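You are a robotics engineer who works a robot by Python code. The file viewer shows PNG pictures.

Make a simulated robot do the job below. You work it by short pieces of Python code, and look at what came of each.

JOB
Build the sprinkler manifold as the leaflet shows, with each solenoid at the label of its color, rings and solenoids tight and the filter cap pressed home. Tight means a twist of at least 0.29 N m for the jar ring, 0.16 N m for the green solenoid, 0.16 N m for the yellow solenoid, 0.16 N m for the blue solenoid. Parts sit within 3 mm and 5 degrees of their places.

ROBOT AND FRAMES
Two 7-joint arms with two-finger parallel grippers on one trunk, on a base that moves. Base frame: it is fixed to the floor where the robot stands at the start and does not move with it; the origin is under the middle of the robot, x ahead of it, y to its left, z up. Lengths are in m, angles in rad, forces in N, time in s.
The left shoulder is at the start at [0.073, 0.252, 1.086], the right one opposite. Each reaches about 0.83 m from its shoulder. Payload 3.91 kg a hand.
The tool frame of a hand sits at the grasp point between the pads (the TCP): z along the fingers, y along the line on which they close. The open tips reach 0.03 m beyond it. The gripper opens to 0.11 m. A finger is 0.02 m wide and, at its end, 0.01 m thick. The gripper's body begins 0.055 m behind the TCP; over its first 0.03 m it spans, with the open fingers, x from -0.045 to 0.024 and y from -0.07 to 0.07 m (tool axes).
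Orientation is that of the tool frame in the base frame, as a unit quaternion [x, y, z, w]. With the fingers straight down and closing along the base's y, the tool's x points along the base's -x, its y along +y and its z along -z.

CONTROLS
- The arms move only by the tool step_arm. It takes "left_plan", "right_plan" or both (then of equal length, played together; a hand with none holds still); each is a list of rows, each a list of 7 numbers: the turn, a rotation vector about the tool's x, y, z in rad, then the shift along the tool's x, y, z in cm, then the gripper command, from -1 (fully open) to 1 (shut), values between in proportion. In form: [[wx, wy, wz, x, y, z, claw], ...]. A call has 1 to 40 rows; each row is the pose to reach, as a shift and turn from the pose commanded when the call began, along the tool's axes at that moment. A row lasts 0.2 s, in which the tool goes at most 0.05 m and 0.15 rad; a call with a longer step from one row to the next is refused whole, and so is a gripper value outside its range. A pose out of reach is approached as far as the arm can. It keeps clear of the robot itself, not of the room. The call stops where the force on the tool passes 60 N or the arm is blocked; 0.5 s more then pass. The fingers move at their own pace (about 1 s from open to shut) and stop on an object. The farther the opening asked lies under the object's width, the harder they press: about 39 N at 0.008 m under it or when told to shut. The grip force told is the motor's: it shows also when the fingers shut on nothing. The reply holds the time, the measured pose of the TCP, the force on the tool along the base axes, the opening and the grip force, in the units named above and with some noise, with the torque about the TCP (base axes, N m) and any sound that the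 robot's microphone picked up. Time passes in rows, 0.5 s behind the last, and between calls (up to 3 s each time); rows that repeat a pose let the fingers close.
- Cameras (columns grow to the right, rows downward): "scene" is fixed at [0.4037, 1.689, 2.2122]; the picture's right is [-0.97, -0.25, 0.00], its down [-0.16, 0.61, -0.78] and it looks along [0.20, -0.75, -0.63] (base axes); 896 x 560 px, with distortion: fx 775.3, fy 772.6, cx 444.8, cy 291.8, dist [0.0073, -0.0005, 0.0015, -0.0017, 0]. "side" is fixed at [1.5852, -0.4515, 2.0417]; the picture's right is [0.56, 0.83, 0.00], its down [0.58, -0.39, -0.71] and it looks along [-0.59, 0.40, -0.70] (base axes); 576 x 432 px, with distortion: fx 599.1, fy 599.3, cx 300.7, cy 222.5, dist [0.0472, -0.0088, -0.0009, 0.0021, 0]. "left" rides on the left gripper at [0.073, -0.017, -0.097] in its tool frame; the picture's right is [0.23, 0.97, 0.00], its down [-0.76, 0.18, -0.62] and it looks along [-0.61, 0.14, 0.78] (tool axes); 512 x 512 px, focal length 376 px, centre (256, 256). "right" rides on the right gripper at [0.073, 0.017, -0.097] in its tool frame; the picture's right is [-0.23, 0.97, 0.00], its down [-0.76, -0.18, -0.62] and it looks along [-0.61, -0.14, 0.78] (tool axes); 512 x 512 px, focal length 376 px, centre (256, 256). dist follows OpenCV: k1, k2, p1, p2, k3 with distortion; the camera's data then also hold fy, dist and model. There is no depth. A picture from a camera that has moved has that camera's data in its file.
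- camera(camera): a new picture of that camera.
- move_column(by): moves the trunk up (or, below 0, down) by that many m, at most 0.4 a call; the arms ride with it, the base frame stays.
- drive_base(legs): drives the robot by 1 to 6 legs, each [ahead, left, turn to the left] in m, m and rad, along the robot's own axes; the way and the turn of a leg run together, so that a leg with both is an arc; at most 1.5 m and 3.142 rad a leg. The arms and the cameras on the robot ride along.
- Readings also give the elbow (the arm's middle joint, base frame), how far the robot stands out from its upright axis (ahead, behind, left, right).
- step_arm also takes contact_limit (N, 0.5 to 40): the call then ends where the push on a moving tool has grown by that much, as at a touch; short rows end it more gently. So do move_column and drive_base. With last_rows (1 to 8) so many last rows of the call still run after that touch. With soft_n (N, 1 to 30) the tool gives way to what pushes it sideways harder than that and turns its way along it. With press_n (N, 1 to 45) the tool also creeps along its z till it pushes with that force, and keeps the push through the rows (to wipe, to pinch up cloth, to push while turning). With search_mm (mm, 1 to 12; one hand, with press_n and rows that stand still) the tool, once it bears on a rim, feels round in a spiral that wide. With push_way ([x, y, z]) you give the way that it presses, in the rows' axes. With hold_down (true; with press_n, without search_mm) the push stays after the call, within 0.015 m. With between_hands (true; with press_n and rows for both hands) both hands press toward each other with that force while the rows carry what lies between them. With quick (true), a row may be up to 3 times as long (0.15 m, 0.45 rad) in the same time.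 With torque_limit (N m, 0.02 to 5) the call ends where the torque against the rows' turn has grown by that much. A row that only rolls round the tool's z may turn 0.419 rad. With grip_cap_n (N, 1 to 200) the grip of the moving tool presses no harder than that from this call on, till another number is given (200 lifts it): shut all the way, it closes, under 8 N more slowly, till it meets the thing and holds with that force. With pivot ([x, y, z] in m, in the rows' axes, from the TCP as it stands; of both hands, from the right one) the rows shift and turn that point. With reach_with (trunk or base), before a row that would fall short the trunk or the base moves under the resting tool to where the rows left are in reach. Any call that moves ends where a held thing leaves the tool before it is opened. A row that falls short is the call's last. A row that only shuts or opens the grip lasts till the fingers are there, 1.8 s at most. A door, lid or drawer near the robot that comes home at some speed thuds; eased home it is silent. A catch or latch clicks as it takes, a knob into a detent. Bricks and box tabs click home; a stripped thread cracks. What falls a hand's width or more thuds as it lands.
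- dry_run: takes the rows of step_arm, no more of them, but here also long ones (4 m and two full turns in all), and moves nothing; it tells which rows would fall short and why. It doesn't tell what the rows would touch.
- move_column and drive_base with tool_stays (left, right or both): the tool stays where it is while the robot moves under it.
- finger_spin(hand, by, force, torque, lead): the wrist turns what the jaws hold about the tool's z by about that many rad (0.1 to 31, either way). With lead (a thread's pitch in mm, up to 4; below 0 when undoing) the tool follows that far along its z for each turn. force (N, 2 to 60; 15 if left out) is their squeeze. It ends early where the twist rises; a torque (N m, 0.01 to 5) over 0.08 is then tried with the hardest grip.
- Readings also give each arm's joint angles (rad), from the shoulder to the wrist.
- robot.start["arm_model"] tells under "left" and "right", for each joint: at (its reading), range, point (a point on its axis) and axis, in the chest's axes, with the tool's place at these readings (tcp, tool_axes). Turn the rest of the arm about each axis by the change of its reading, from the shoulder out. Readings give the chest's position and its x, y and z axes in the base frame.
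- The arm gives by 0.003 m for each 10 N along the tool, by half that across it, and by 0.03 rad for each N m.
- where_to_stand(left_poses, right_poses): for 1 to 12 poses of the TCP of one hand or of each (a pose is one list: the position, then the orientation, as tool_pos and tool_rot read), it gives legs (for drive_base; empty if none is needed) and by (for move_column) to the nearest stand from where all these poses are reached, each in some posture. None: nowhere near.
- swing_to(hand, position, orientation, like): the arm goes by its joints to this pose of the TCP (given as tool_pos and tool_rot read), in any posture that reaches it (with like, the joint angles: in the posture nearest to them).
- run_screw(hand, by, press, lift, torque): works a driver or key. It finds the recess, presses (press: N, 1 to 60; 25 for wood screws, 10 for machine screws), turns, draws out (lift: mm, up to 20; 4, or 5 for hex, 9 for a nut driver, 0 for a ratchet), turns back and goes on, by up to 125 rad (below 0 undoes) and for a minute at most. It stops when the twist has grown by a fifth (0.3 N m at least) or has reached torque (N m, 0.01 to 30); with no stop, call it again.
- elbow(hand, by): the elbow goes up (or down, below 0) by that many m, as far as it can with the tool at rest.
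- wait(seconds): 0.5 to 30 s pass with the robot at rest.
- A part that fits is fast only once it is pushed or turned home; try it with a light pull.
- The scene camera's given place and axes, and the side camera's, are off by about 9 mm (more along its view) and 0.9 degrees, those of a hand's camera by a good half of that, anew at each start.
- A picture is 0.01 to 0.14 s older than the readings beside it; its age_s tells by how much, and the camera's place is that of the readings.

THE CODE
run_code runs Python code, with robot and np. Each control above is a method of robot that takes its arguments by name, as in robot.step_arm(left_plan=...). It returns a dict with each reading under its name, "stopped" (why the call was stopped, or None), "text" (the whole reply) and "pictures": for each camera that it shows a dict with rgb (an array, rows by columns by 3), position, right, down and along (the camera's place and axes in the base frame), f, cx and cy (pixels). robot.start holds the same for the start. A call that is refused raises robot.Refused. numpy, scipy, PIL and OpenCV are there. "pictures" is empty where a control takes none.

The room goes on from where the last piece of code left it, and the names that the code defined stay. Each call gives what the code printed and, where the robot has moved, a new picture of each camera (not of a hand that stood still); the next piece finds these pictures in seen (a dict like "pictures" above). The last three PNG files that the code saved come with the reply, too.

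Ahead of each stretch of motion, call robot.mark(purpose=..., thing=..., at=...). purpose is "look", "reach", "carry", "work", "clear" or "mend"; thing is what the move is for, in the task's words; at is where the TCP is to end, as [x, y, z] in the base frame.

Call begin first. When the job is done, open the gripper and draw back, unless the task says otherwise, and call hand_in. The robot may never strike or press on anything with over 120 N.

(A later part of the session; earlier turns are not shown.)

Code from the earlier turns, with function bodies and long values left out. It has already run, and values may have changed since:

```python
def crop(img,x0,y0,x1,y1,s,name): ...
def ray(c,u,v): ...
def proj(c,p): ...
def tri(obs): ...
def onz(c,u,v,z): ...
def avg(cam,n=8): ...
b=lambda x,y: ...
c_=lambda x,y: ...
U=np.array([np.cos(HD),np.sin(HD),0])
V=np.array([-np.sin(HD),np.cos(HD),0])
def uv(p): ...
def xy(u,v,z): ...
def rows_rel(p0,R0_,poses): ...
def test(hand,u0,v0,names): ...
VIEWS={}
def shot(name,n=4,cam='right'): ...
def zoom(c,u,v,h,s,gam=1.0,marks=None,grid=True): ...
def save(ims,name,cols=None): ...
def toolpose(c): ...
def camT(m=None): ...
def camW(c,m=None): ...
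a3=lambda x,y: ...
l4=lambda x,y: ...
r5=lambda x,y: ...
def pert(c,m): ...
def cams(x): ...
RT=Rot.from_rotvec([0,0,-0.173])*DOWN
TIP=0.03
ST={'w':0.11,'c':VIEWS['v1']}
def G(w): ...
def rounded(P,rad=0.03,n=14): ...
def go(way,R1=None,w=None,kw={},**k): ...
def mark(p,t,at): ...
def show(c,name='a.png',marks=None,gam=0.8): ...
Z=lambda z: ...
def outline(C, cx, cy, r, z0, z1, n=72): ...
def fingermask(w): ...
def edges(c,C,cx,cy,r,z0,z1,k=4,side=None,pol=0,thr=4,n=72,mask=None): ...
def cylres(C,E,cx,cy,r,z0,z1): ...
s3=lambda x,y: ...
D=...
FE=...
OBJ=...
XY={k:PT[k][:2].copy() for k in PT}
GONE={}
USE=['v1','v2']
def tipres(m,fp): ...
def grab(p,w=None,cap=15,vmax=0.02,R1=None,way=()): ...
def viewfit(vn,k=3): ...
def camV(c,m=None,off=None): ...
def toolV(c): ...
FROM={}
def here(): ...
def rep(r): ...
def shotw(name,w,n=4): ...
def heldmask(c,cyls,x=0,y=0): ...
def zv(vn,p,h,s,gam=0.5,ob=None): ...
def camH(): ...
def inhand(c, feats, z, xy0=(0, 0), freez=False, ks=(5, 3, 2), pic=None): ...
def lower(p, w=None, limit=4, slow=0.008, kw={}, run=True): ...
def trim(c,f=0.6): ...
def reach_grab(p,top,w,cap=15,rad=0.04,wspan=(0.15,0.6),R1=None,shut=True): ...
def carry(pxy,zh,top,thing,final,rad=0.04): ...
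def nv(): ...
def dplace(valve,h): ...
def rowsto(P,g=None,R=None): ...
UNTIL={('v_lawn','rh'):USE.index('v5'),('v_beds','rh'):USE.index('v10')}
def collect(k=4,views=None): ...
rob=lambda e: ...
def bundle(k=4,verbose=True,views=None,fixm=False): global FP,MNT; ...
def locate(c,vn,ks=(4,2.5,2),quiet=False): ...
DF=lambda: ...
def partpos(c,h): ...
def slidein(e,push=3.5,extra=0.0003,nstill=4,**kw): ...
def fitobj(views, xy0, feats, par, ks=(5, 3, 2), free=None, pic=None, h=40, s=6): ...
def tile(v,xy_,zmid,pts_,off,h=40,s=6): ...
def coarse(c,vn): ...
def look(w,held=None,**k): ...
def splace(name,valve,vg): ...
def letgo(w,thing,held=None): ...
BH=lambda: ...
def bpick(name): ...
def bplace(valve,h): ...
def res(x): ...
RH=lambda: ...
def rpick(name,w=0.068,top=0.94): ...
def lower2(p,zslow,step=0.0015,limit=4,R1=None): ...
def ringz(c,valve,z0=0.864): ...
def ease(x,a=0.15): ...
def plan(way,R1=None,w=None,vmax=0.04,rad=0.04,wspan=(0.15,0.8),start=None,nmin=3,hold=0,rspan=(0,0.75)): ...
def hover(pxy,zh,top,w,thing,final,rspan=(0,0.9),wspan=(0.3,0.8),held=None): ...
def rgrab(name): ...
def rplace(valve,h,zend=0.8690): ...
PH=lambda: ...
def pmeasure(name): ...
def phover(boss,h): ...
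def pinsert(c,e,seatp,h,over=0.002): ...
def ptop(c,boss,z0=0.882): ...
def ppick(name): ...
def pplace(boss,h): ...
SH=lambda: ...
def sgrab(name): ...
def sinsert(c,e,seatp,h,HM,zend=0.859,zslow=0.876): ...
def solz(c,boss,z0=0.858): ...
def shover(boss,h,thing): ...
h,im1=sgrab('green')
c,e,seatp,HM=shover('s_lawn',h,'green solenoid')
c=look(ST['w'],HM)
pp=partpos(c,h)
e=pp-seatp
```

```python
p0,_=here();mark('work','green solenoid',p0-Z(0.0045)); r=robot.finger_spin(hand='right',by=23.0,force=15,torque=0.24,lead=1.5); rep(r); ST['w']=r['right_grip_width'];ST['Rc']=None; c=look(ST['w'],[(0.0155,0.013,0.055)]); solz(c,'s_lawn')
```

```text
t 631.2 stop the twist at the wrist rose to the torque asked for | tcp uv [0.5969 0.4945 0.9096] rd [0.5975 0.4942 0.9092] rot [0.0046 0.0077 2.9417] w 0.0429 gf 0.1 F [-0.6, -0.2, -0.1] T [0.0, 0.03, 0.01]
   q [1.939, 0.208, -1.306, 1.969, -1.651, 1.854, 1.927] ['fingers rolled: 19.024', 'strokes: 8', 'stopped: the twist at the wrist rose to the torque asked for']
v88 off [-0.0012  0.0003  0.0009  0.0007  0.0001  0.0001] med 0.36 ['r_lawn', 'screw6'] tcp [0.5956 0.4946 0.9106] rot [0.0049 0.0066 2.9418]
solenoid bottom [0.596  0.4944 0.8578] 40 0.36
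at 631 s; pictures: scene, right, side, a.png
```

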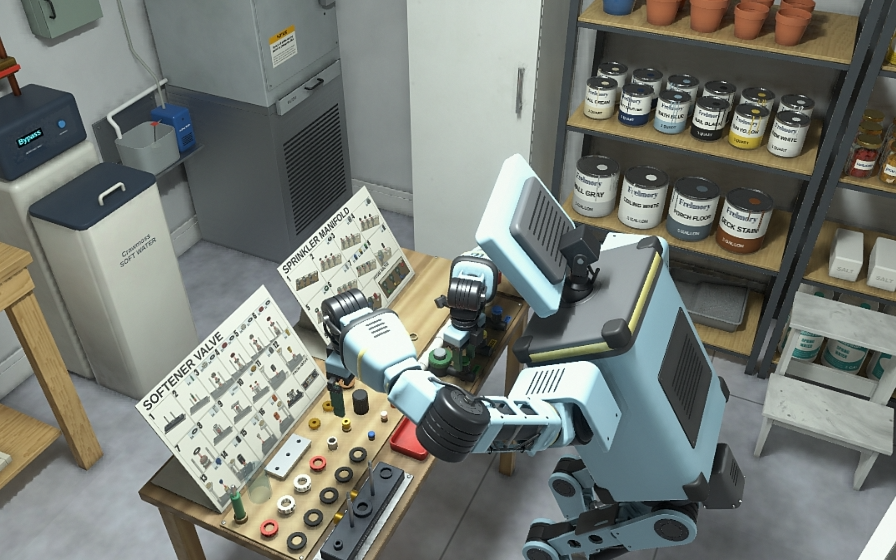

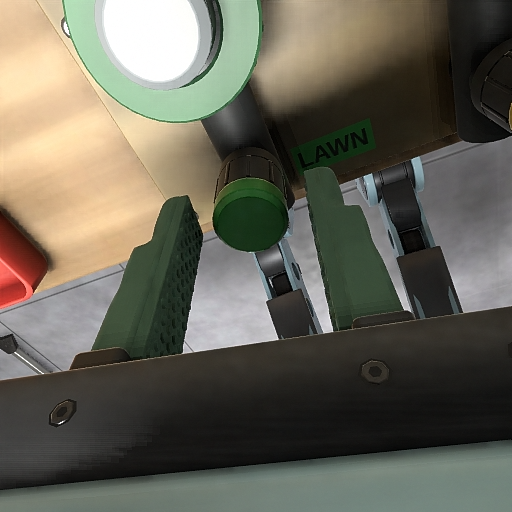

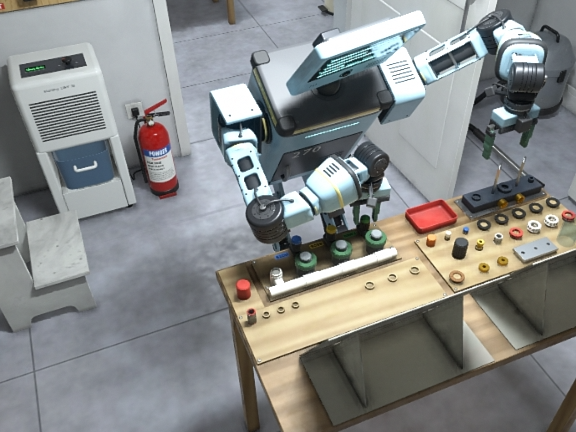

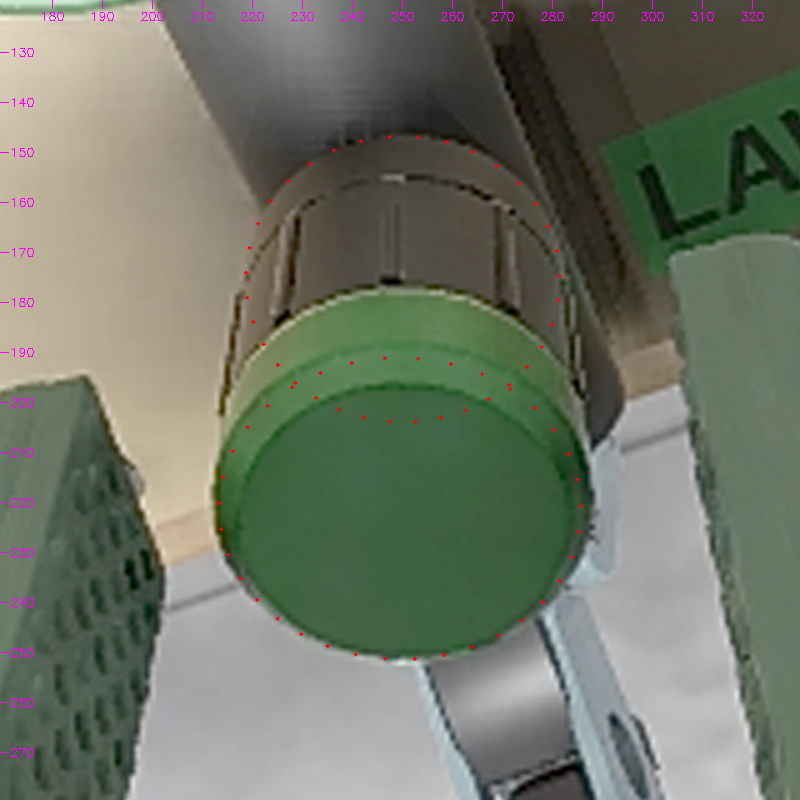

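```python
XY['sv_lawn']=XY['s_lawn'].copy();OBJ['sv_lawn']='solv';FROM['sv_lawn']=len(USE)
import inspect
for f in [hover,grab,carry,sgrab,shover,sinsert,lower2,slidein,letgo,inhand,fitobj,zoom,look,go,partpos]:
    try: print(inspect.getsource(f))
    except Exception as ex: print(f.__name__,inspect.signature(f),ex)
print({k:v for k,v in D.items()})
print(FE.get('screen'),FE.get('filt'),FE.get('red'),OBJ)
print(uv(np.r_[XY['screen'],0]),uv(np.r_[XY['filt'],0]),uv(np.r_[XY['red'],0]))
```

```text
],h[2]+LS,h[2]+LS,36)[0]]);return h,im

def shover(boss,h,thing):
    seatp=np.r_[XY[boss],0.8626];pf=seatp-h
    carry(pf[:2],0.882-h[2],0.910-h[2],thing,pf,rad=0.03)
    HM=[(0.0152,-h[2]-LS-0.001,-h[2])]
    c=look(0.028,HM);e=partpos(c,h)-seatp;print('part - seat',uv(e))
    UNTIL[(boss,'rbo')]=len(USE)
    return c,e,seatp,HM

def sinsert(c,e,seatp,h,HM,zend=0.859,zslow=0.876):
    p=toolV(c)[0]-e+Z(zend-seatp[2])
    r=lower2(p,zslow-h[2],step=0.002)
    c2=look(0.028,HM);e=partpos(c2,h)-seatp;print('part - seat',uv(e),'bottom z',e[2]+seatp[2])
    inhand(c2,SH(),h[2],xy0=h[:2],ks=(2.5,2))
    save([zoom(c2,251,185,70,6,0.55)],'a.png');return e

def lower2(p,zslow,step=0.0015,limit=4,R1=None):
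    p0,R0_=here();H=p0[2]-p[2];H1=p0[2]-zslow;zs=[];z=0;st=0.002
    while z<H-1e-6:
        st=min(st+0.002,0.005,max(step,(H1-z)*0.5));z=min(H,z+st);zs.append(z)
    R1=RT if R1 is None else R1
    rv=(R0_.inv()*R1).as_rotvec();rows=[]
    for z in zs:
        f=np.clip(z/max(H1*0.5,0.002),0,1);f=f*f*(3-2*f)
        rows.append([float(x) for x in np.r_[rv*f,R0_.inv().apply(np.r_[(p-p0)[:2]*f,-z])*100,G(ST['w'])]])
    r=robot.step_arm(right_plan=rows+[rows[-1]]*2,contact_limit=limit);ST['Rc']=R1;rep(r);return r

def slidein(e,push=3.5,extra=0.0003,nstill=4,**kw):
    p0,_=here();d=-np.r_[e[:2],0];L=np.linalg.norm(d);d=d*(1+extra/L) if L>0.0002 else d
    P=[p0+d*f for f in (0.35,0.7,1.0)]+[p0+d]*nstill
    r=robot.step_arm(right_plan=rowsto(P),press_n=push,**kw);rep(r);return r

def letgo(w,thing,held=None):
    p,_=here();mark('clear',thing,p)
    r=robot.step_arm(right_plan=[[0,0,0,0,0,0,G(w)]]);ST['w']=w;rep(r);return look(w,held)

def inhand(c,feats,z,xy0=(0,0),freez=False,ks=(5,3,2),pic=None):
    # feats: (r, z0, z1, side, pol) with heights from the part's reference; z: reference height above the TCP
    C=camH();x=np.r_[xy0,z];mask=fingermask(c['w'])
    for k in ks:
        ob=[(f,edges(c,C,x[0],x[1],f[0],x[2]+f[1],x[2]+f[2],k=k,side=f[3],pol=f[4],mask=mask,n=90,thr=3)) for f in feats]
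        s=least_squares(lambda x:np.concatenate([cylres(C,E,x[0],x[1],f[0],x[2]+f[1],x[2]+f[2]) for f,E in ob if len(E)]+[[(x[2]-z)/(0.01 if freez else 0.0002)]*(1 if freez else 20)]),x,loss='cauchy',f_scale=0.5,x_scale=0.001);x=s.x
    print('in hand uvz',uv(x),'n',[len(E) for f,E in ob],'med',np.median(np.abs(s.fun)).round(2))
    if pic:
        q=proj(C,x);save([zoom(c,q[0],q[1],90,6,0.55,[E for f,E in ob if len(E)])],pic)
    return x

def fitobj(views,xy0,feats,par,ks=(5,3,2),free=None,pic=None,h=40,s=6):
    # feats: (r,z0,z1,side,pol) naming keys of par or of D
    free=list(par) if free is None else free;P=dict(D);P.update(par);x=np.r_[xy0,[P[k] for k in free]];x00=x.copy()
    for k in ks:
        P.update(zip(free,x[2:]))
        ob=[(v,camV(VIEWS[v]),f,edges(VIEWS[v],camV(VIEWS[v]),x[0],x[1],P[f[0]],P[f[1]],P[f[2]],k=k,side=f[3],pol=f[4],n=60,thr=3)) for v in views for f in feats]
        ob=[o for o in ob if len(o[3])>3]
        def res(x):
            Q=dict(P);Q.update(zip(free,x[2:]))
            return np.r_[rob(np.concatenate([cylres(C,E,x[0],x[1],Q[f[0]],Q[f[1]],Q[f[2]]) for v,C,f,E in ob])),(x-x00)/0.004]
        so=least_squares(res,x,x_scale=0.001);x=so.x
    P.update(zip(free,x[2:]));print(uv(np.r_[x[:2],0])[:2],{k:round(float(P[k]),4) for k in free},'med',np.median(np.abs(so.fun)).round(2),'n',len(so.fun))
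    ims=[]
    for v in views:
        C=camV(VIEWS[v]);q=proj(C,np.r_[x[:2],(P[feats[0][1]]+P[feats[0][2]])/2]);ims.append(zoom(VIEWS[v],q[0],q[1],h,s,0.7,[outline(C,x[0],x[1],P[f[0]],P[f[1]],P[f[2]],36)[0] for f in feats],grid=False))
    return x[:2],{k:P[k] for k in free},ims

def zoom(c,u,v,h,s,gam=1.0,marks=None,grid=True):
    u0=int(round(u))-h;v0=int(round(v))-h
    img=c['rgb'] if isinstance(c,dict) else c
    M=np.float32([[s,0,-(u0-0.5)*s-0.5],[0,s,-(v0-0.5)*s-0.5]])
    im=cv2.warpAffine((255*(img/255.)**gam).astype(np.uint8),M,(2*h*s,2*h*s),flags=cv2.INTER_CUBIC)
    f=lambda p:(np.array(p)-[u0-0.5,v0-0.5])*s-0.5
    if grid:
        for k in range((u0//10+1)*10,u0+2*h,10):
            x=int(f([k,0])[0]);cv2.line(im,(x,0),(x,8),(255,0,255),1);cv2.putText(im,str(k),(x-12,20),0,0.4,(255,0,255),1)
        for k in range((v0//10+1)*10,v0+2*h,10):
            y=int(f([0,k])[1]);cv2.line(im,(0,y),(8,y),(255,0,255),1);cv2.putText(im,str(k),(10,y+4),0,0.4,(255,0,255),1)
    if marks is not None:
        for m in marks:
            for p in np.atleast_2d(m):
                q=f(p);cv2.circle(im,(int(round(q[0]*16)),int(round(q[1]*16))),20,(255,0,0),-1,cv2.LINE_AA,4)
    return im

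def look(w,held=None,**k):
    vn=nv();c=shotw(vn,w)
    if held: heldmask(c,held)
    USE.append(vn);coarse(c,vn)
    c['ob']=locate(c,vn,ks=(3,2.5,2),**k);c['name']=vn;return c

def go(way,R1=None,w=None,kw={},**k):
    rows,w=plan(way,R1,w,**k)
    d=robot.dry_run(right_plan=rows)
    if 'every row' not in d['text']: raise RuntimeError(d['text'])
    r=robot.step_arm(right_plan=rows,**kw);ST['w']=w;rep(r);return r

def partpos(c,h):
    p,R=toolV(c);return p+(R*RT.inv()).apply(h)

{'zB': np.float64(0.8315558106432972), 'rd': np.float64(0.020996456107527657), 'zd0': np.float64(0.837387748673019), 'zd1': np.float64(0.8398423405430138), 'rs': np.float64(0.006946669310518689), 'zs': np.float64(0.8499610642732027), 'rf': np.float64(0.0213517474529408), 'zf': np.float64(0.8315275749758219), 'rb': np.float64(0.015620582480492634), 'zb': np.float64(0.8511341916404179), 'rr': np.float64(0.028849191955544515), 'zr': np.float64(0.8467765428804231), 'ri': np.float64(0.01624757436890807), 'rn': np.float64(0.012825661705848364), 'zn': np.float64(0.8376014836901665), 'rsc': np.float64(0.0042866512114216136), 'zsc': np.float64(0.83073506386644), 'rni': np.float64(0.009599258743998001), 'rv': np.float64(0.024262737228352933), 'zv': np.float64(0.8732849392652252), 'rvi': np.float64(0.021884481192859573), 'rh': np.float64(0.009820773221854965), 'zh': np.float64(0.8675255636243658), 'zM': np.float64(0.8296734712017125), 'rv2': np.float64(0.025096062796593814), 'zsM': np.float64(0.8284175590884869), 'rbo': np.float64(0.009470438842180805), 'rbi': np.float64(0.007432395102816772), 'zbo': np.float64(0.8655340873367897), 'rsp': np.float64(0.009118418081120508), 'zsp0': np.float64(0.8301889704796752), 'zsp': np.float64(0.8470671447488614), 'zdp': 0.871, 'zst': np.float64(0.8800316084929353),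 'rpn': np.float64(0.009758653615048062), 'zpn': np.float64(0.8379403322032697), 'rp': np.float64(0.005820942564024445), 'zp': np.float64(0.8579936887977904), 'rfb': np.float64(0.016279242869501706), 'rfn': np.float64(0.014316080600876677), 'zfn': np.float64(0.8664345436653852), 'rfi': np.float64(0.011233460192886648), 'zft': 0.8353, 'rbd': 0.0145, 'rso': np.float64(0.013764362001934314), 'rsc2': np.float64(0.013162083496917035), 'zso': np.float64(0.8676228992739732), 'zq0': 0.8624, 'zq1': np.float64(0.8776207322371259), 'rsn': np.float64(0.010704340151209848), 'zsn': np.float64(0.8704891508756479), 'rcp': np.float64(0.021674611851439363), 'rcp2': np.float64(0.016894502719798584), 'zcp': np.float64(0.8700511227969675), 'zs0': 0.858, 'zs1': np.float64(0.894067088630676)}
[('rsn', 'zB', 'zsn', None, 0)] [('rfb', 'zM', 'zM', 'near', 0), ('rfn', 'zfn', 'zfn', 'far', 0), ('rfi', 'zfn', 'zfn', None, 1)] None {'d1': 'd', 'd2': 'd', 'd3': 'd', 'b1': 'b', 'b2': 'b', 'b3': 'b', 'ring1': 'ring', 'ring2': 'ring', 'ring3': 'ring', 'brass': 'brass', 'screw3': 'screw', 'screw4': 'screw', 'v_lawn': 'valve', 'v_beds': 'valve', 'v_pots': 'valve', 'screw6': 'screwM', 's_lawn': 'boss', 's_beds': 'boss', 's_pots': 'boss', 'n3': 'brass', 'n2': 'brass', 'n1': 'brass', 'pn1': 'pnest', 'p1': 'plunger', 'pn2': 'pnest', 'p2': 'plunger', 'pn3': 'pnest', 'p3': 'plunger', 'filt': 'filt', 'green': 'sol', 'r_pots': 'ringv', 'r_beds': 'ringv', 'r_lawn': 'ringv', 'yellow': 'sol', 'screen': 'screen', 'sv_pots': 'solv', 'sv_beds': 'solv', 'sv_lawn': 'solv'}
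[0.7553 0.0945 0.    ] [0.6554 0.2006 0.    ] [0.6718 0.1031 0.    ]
at 631 s; pictures: none, as the robot has not moved
```

```python
def vis(pt,marg=25):
    out=[]
    for vn,c in VIEWS.items():
        try:
            C=camV(c);q=proj(C,pt)
        except Exception as ex: continue
        if marg<q[0]<512-marg and marg<q[1]<330: out.append((vn,np.round(q).astype(int).tolist()))
    return out
print('red',vis(xy(0.669,0.104,0.86)))
print('filt',vis(xy(0.6555,0.201,0.86)))
print('screen',vis(xy(0.7553,0.0945,0.86)))
```

```text
red [('v0', [360, 292]), ('v18', [277, 310]), ('v72', [272, 299]), ('v78', [219, 74]), ('v79', [214, 92])]
filt [('v0', [447, 281]), ('v15', [80, 202]), ('v16', [68, 212]), ('v17', [63, 220]), ('v19', [83, 194]), ('v20', [72, 211]), ('v39', [88, 190]), ('v40', [72, 212]), ('v41', [71, 214]), ('v43', [88, 192]), ('v44', [74, 209]), ('v45', [68, 218]), ('v46', [419, 250]), ('v47', [443, 224]), ('v48', [443, 224]), ('v69', [135, 293]), ('v70', [125, 318]), ('v71', [125, 319]), ('v72', [453, 253]), ('v73', [474, 292]), ('v74', [144, 271]), ('v75', [133, 294]), ('v76', [131, 300]), ('v77', [345, 315])]
screen [('v64', [55, 261]), ('v68', [151, 246]), ('v78', [247, 256]), ('v79', [246, 293])]
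at 631 s; pictures: none, as the robot has not moved
```

```python
ims=[zoom(VIEWS[v],a,b,70,3,0.7) for v,a,b in [('v78',219,74),('v79',214,80),('v72',272,299),('v18',277,310),('v72',453,253),('v69',135,293),('v74',144,271),('v46',419,250),('v78',247,256)]]
save(ims,'a.png',3)
```

```text
at 631 s; pictures: a.png
```

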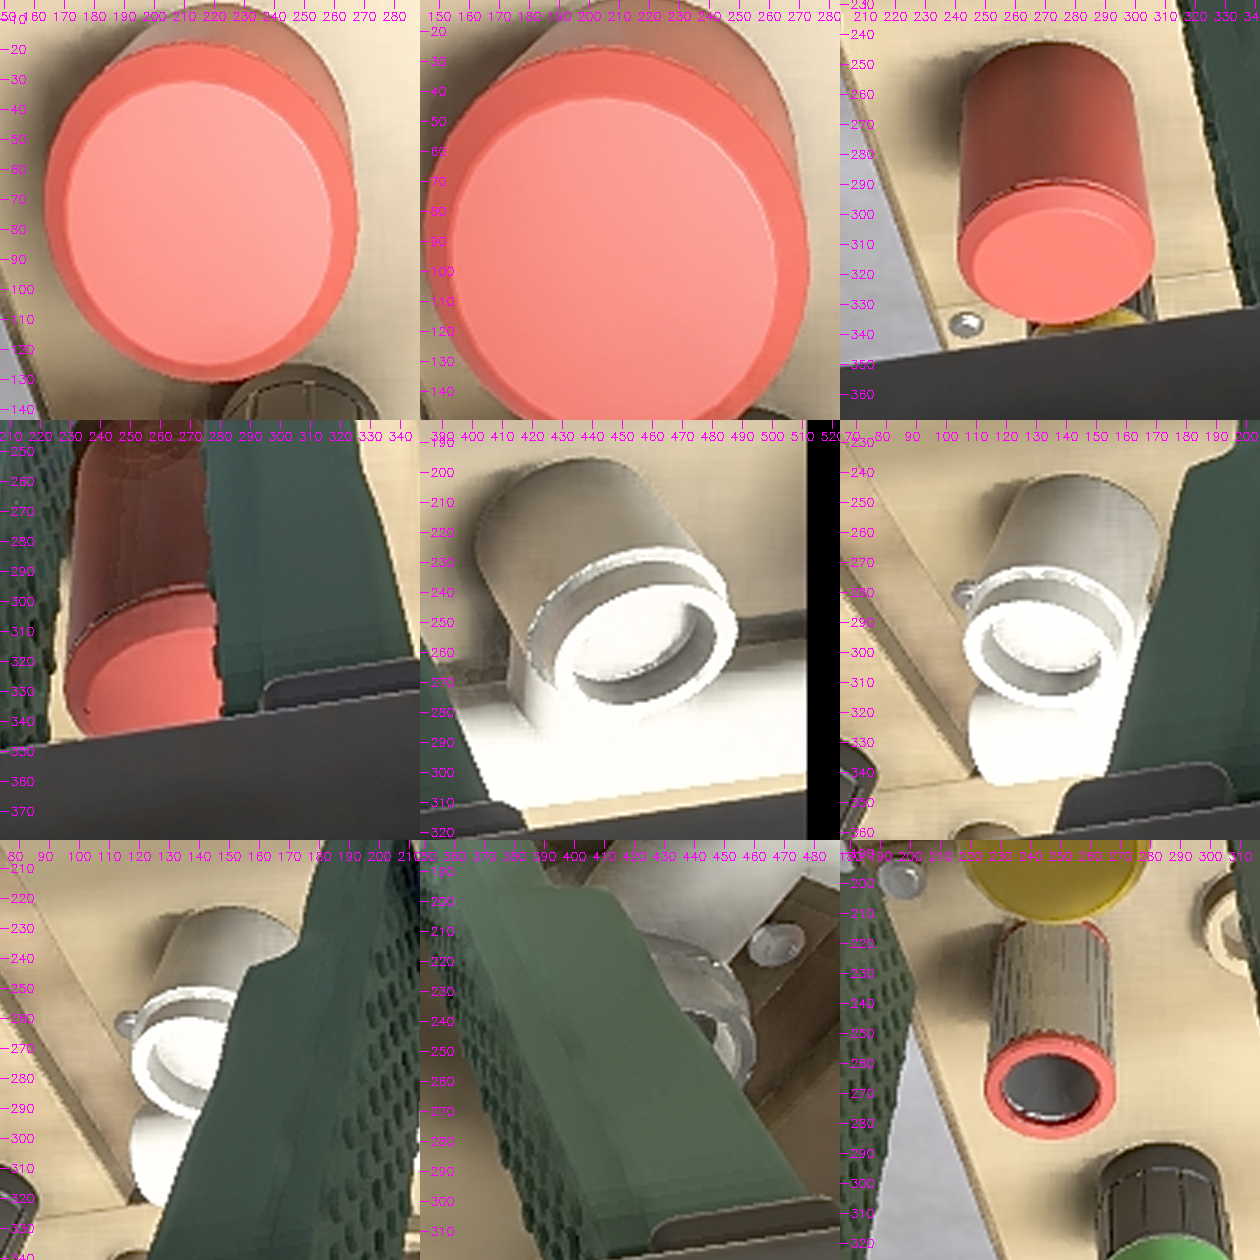

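```python
fe=[('rcp2','zcp','zcp',None,0),('rcp','zcp1','zcp1',None,0),('rcp','zB','zB','near',0)]
x,par,ims=fitobj(['v78','v79','v72'],xy(0.669,0.104,0)[:2],fe,dict(rcp=0.0175,rcp2=0.0148,zcp=0.8745,zcp1=0.8715),ks=(6,4,3,2),h=75,s=3)
xr,parr=x,par
fe2=[('rfi','zff','zff','far',0),('rfi','zfn','zfn',None,0),('rfn','zfn','zfn',None,0),('rfb','zfs','zfs','near',0)]
x2,par2,ims2=fitobj(['v72','v69','v74'],XY['filt'],fe2,dict(zff=0.858,zfs=0.858,rfi=0.0112,zfn=0.8664,rfn=0.0143,rfb=0.0163),ks=(3,2,2),h=45,s=5)
save(ims+ims2,'a.png',3)
```

```text
[0.6677 0.1043] {'rcp': 0.0177, 'rcp2': 0.0147, 'zcp': 0.8754, 'zcp1': 0.8727} med 0.22 n 355
[0.6554 0.2005] {'zff': 0.8598, 'zfs': 0.8586, 'rfi': 0.0113, 'zfn': 0.8664, 'rfn': 0.0145, 'rfb': 0.0164} med 0.18 n 370
at 631 s; pictures: a.png
```

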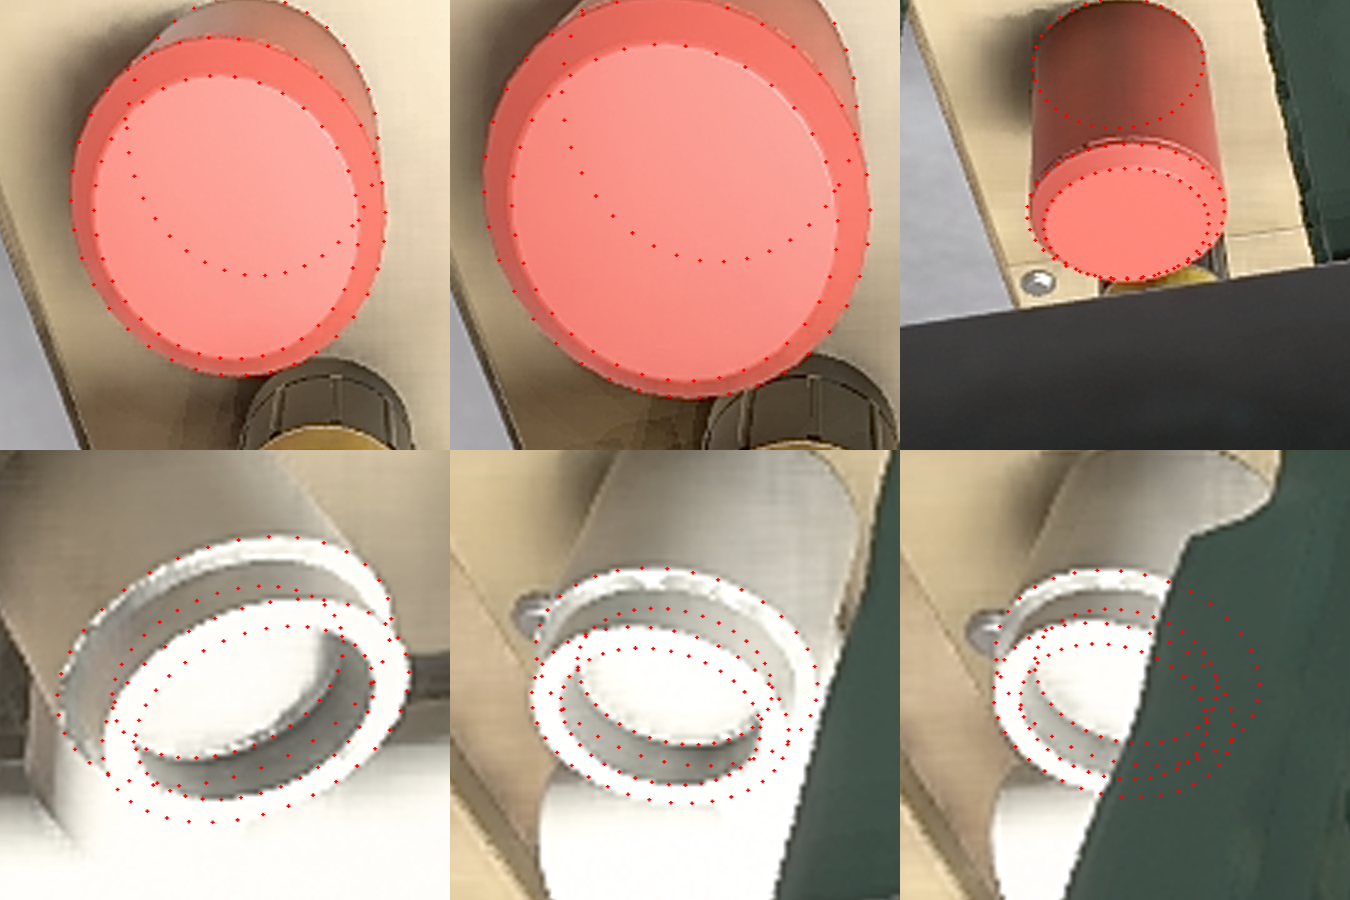

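```python
XY['red']=xr;D.update(parr);FE['red']=[('rcp2','zcp','zcp',None,0),('rcp','zcp1','zcp1',None,0),('rcp','zB','zB','near',0)];OBJ['red']='red';FROM['red']=len(USE)
D['zfs']=par2['zfs'];D['rfn']=par2['rfn']
print(ST.get('unwind'))
assert ST.get('unwind')
p=np.r_[XY['screen'],0.856+TIP]; c=hover(p[:2],0.914,0.952,0.038,'filter screen',p,wspan=(0.3,0.8))
```

```text
True
t 637.5 stop None | tcp uv [0.7561 0.0948 0.9138] rd [0.7552 0.0931 0.9137] rot [ 0.0003 -0.0015  0.0031] w 0.0384 gf 0.0 F [0.1, 0.6, 0.7] T [-0.02, -0.01, 0.0]
   q [2.035, 1.061, -1.344, 1.604, -1.609, 1.719, -2.606] ["right joints allow a turn about the tool's z of: [5.585, -0.349]"]
elbow [0.4647, -0.1284, 1.0593] quat [0.086, 0.996, 0.001, 0.0]
v89 off [ 0.0001  0.0013  0.0012  0.0008 -0.0002  0.0001] med 0.14 ['pn1', 'pn2', 'pn3', 'screen'] tcp [0.7559 0.0962 0.915 ] rot [ 0.0011 -0.0017  0.0032]
at 638 s; pictures: scene, right, side
```

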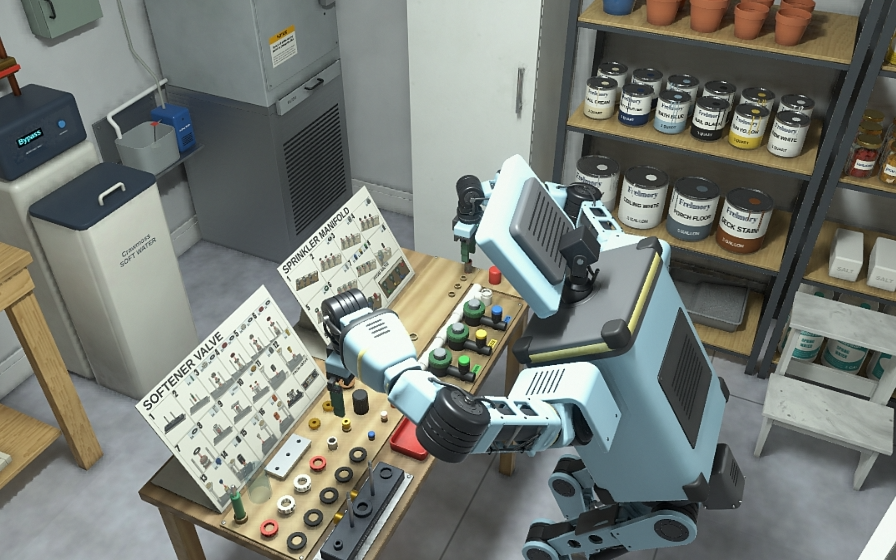

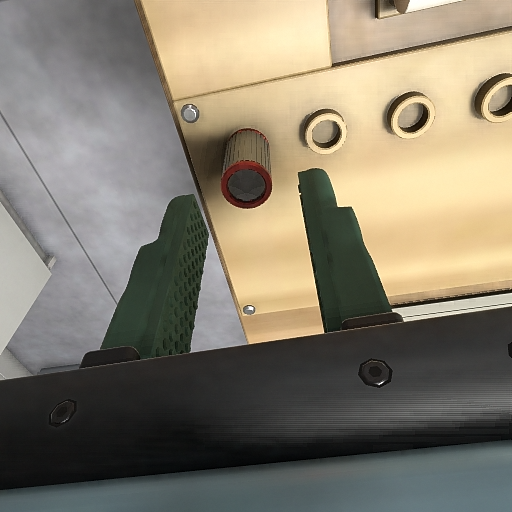

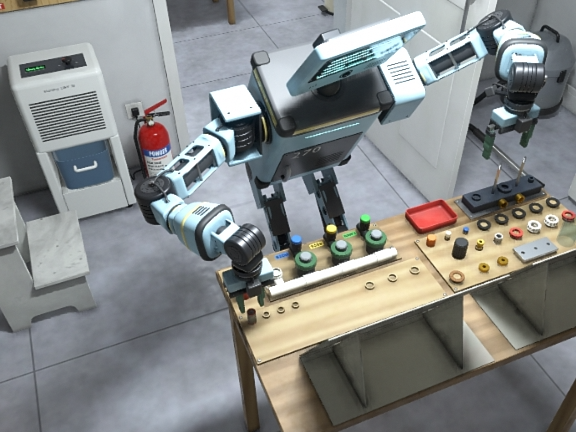

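```python
p=np.r_[XY['screen'],0.856+TIP]+0.0005*U
r=grab(p,cap=10);ST['Rc']=RT;GONE['screen']=len(USE)
c=look(0.0214,[(0.012,0.012,0.056)]);d=np.r_[XY['screen'],D['zB']]-toolV(c)[0];print('expected',uv(d))
LSc=D['zsn']-D['zB']
SCF=[(D['rsn'],0,0,'near',0),(D['rsn'],LSc,LSc,None,0)]
h=inhand(c,SCF,d[2],xy0=(d-V*(d@V-0.0003))[:2],ks=(4,2.5,2));h2=inhand(c,SCF,d[2],xy0=h[:2],ks=(2,),freez=True)
save([zoom(c,251,185,60,7,0.6,[outline(camH(),h[0],h[1],D['rsn'],h[2],h[2],36)[0],outline(camH(),h[0],h[1],D['rsn'],h[2]+LSc,h[2]+LSc,36)[0]])],'a.png')
```

```text
t 640.3 stop None | tcp uv [0.757  0.0934 0.8855] rd [0.7566 0.0929 0.8838] rot [ 0.0001 -0.0021  0.0033] w 0.0213 gf 10.5 F [-1.2, 0.0, 0.0] T [0.0, -0.01, -0.05]
   q [1.981, 1.066, -1.356, 1.606, -1.639, 1.658, -2.613] ["right joints allow a turn about the tool's z of: [5.585, -0.349]"]
v90 off [0.     0.0013 0.0001 0.0005 0.     0.0002] med 0.15 ['pn1', 'pn2'] tcp [0.7568 0.0947 0.8857] rot [ 0.0006 -0.0021  0.0035]
expected [-0.0015 -0.0002 -0.0541]
in hand uvz [-0.0015  0.0005 -0.0541] n [38, 42] med 0.17
in hand uvz [-0.0016  0.0005 -0.054 ] n [38, 42] med 0.22
at 640 s; pictures: scene, right, side, a.png
```

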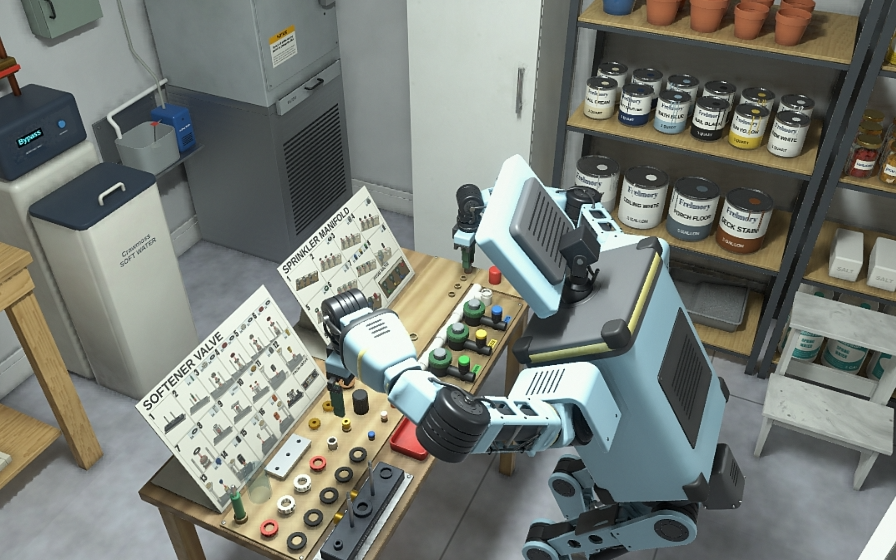

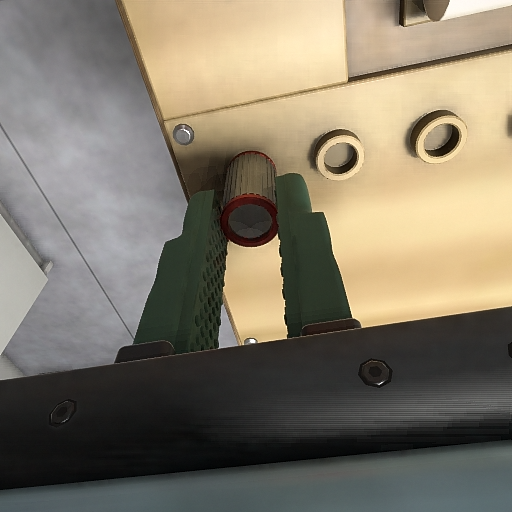

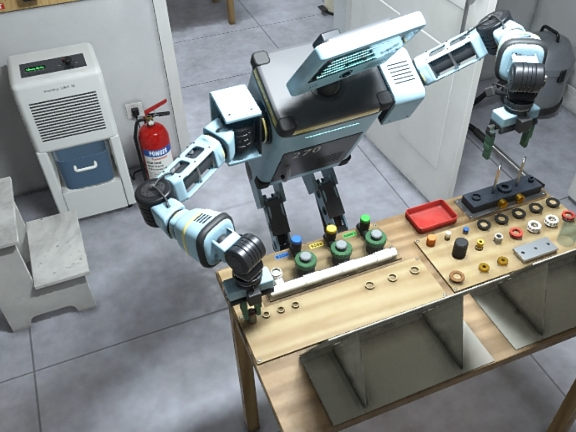

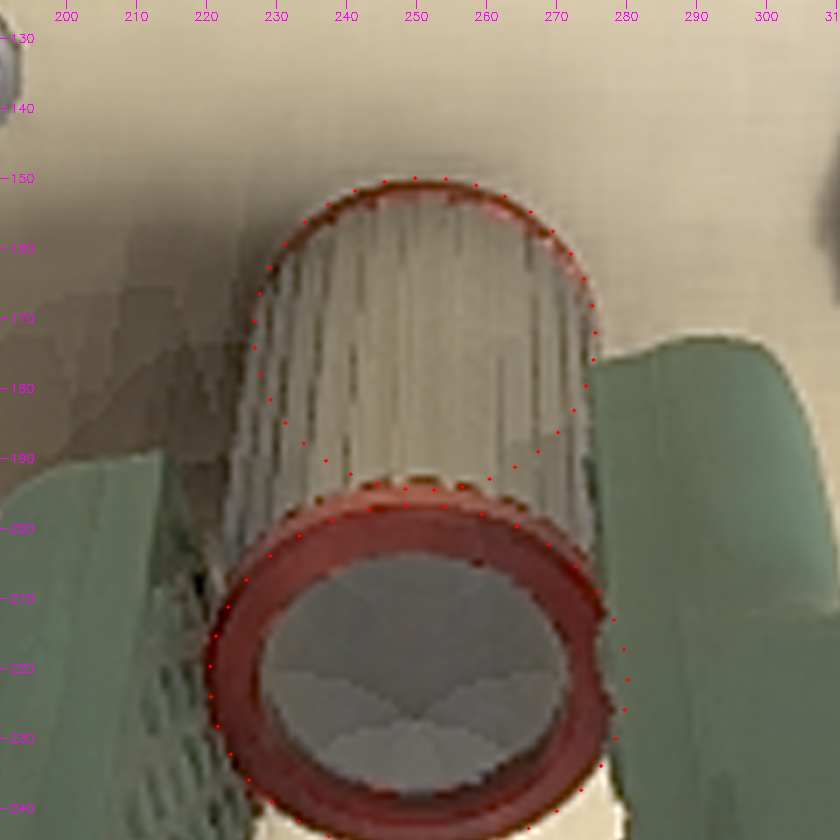

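```python
seatp=np.r_[XY['filt'],0.856];pf=seatp-h
carry(pf[:2],0.876-h[2],0.892-h[2],'filter screen',pf,rad=0.03)
HM=[(0.012,-h[2]-LSc-0.001,-h[2])]
c=look(0.0214,HM);e=partpos(c,h)-seatp;print('part - seat',uv(e))
inhand(c,SCF,h[2],xy0=h[:2],ks=(2.5,2))
C=camV(c)
save([zoom(c,251,165,70,6,1.0,[outline(C,*XY['filt'],D['rfi'],D['zfn'],D['zfn'],36)[0],outline(C,*XY['filt'],D['rfn'],D['zfn'],D['zfn'],36)[0],outline(C,*XY['filt'],D['rfb'],D['zM'],D['zM'],36)[0]])],'a.png')
```

```text
t 642.6 stop None | tcp uv [0.6572 0.1992 0.9289] rd [0.6561 0.1974 0.9292] rot [ 0.0012 -0.002   0.002 ] w 0.0213 gf 10.7 F [-1.0, 0.3, 0.4] T [0.0, 0.03, 0.01]
   q [2.023, 1.087, -1.297, 2.098, -1.52, 1.752, -2.131] ["right joints allow a turn about the tool's z of: [5.061, -0.873]"]
v91 off [-0.0007 -0.      0.0006 -0.0011  0.      0.0016] med 0.27 ['filt', 'pn2', 'r_pots', 'red', 'v_pots'] tcp [0.6565 0.1991 0.9295] rot [ 0.0001 -0.0019  0.0036]
part - seat [-0.0003 -0.0009  0.0194]
in hand uvz [-0.0015  0.0005 -0.0541] n [34, 43] med 0.26
at 643 s; pictures: scene, right, side, a.png
```

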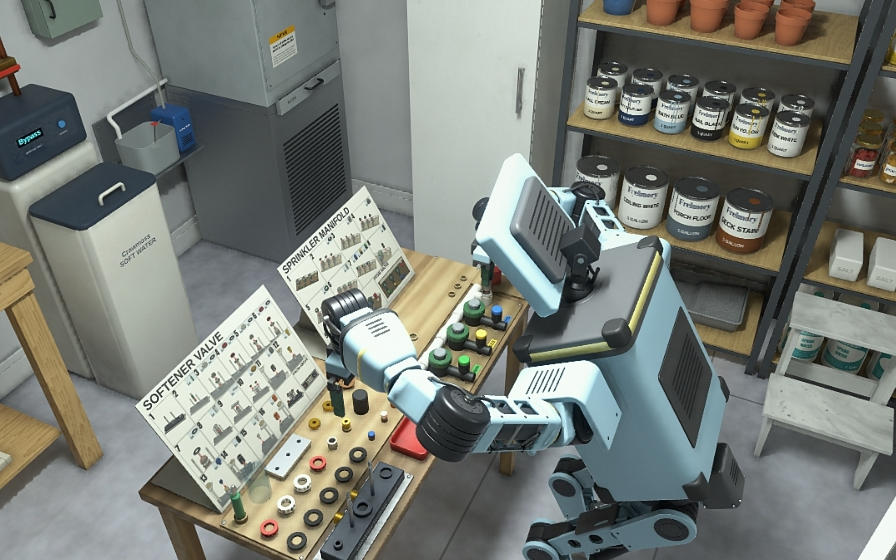

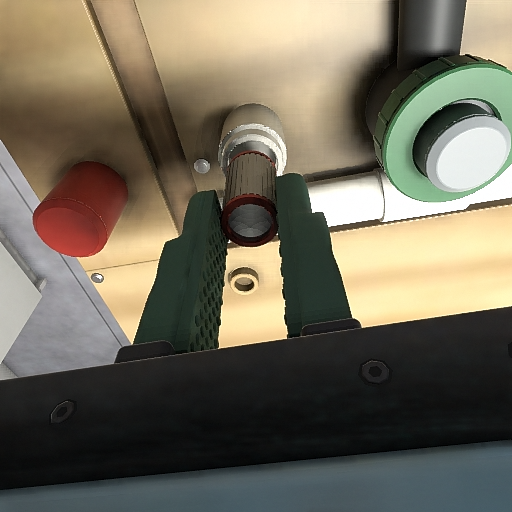

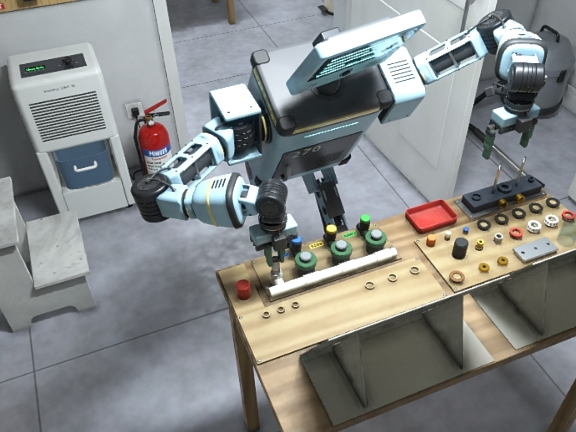

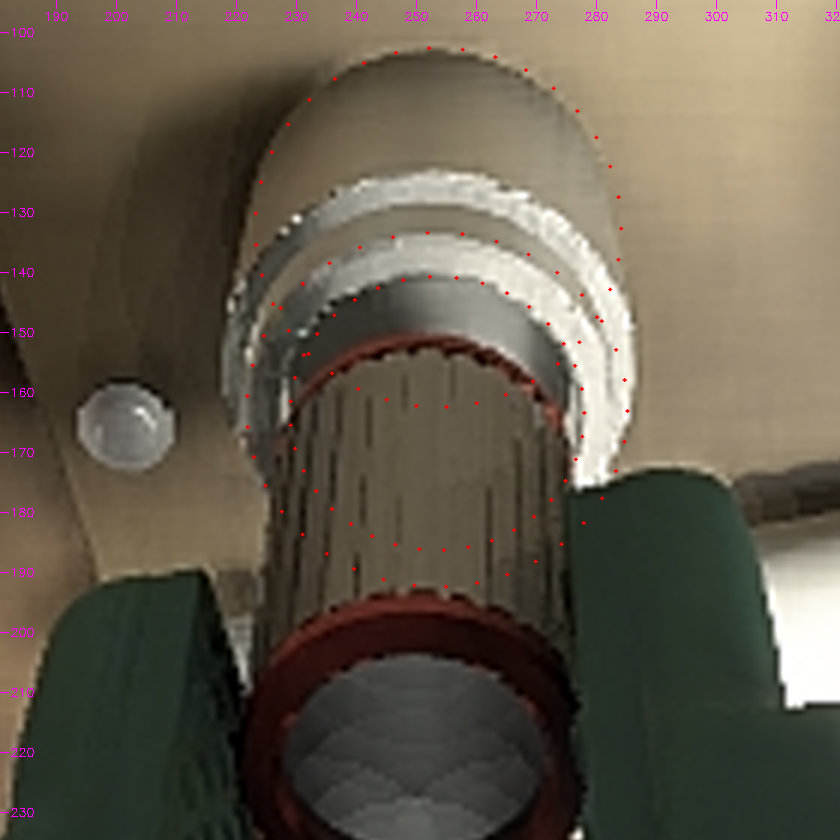

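```python
UNTIL[('filt','rfi')]=len(USE);UNTIL[('filt','rfn')]=len(USE)
p=toolV(c)[0]-e+Z(0.849-seatp[2])
r=lower2(p,0.869-h[2],step=0.002,limit=3)
c=look(0.0214,HM);e=partpos(c,h)-seatp;print('part - seat',uv(e),'bottom z',e[2]+seatp[2])
inhand(c,SCF[1:],h[2],xy0=h[:2],ks=(2.5,2))
save([zoom(c,251,185,70,6,0.8)],'a.png')
```

```text
t 645.0 stop stopped in row 10 (right hand): the force on the tool changed by as much as was asked; the commanded pose now lies on the row's line, as far along as the tool got | tcp uv [0.6571 0.1982 0.9119] rd [0.655  0.1991 0.9131] rot [-0.0011 -0.0018  0.0013] w 0.0213 gf 11.3 F [0.3, -0.3, 0.4] T [-0.02, 0.04, -0.01]
   q [1.995, 1.091, -1.332, 2.105, -1.557, 1.709, -2.135] ["right joints allow a turn about the tool's z of: [5.061, -0.873]", "stopped in row 10 (right hand): the force on the tool changed by as much as was asked; the commanded pose now lies on the row's line, as far along as the tool got"]
v92 off [-0.0002  0.0017  0.0006 -0.0001 -0.0003  0.0019] med 0.28 ['filt', 'pn2', 'r_pots', 'red', 'v_pots'] tcp [0.6567 0.2    0.9124] rot [-0.0012 -0.0021  0.0032]
part - seat [-0.0001 -0.0001  0.0023] bottom z 0.858324240834735
in hand uvz [-0.0016  0.0004 -0.0541] n [42] med 0.18
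at 645 s; pictures: scene, right, side, a.png
```

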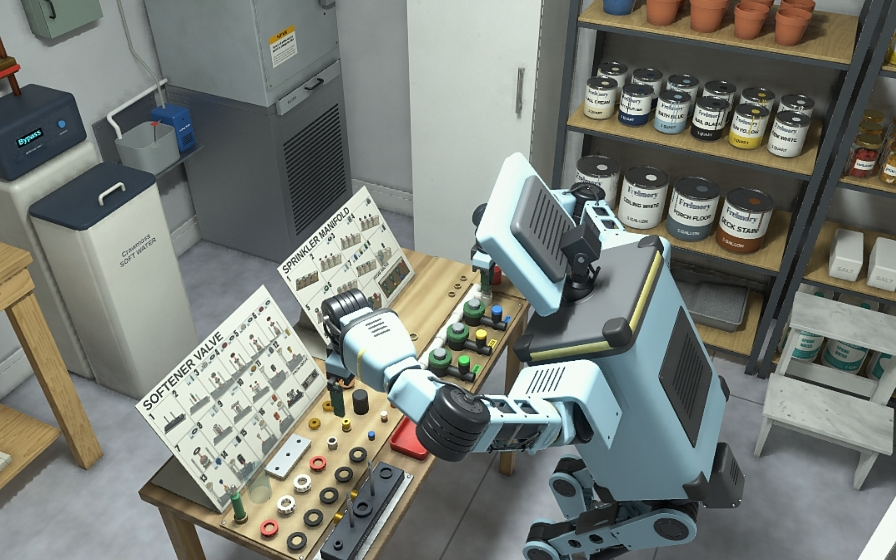

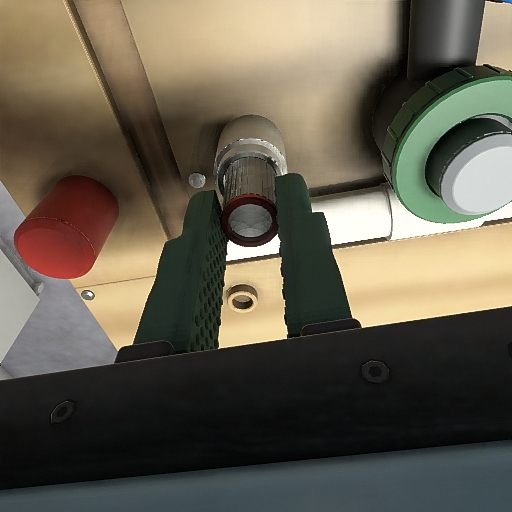

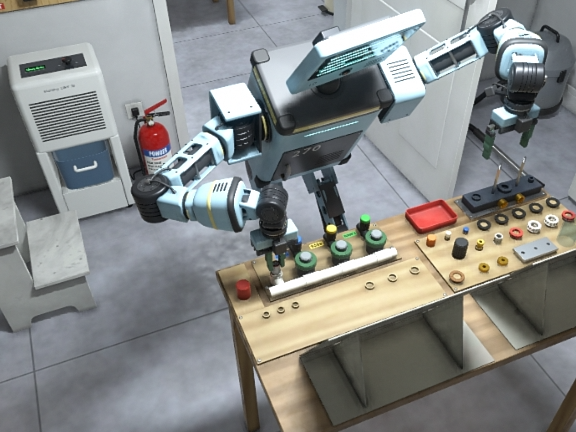

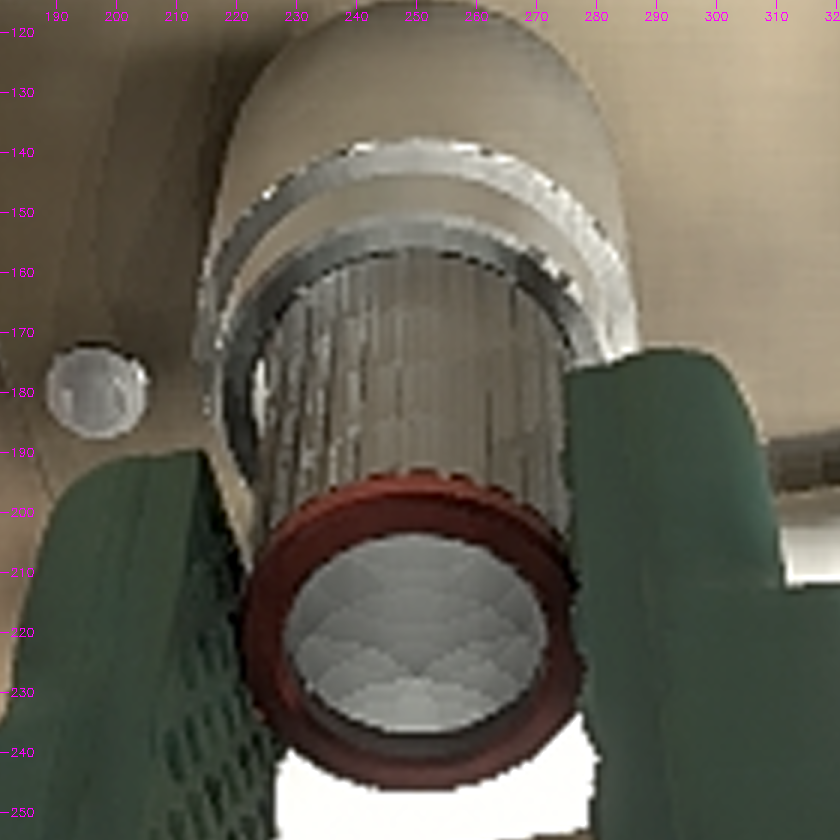

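```python
c=letgo(0.036,'filter screen',[(0.012,0.012,0.056)])
x,par,ims=fitobj([c['name']],XY['filt'],[('rsn','zt','zt',None,0)],dict(zt=0.8583+LSc),ks=(3,2),h=60,s=6)
print('housing',uv(np.r_[XY['filt'],0]))
save(ims,'a.png')
assert abs(par['zt']-0.8973)<0.002
p=np.r_[XY['red'],0.851+TIP]; c=hover(p[:2],0.917,0.945,0.054,'red filter cap',p,wspan=(0.25,0.75))
```

```text
t 645.5 stop None | tcp uv [0.6571 0.1983 0.9118] rd [0.655  0.1991 0.9131] rot [-0.0011 -0.0016  0.0014] w 0.0362 gf 0.0 F [0.4, -0.4, -0.2] T [-0.01, 0.04, 0.0]
   q [1.995, 1.091, -1.332, 2.105, -1.557, 1.709, -2.135] ["right joints allow a turn about the tool's z of: [5.061, -0.873]"]
v93 off [-0.0003  0.0016  0.0006  0.0001 -0.0007  0.002 ] med 0.28 ['filt', 'pn2', 'pn3', 'r_pots', 'red', 'v_pots'] tcp [0.6566 0.2    0.9125] rot [-0.0011 -0.0024  0.0034]
Traceback (most recent call last):
  File "code99", line 2, in <module>
    x,par,ims=fitobj([c['name']],XY['filt'],[('rsn','zt','zt',None,0)],dict(zt=0.8583+LSc),ks=(3,2),h=60,s=6)
              ~~~~~~^^^^^^^^^^^^^^^^^^^^^^^^^^^^^^^^^^^^^^^^^^^^^^^^^^^^^^^^^^^^^^^^^^^^^^^^^^^^^^^^^^^^^^^^^
  File "code34", line 13, in fitobj
    so=least_squares(res,x,x_scale=0.001);x=so.x
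  File "code34", line 12, in res
    return np.r_[rob(np.concatenate([cylres(C,E,x[0],x[1],Q[f[0]],Q[f[1]],Q[f[2]]) for v,C,f,E in ob])),(x-x00)/0.004]
                     ~~~~~~~~~~~~~~^^^^^^^^^^^^^^^^^^^^^^^^^^^^^^^^^^^^^^^^^^^^^^^^^^^^^^^^^^^^^^^^^^^
ValueError: need at least one array to concatenate
at 646 s; pictures: scene, right, side
```

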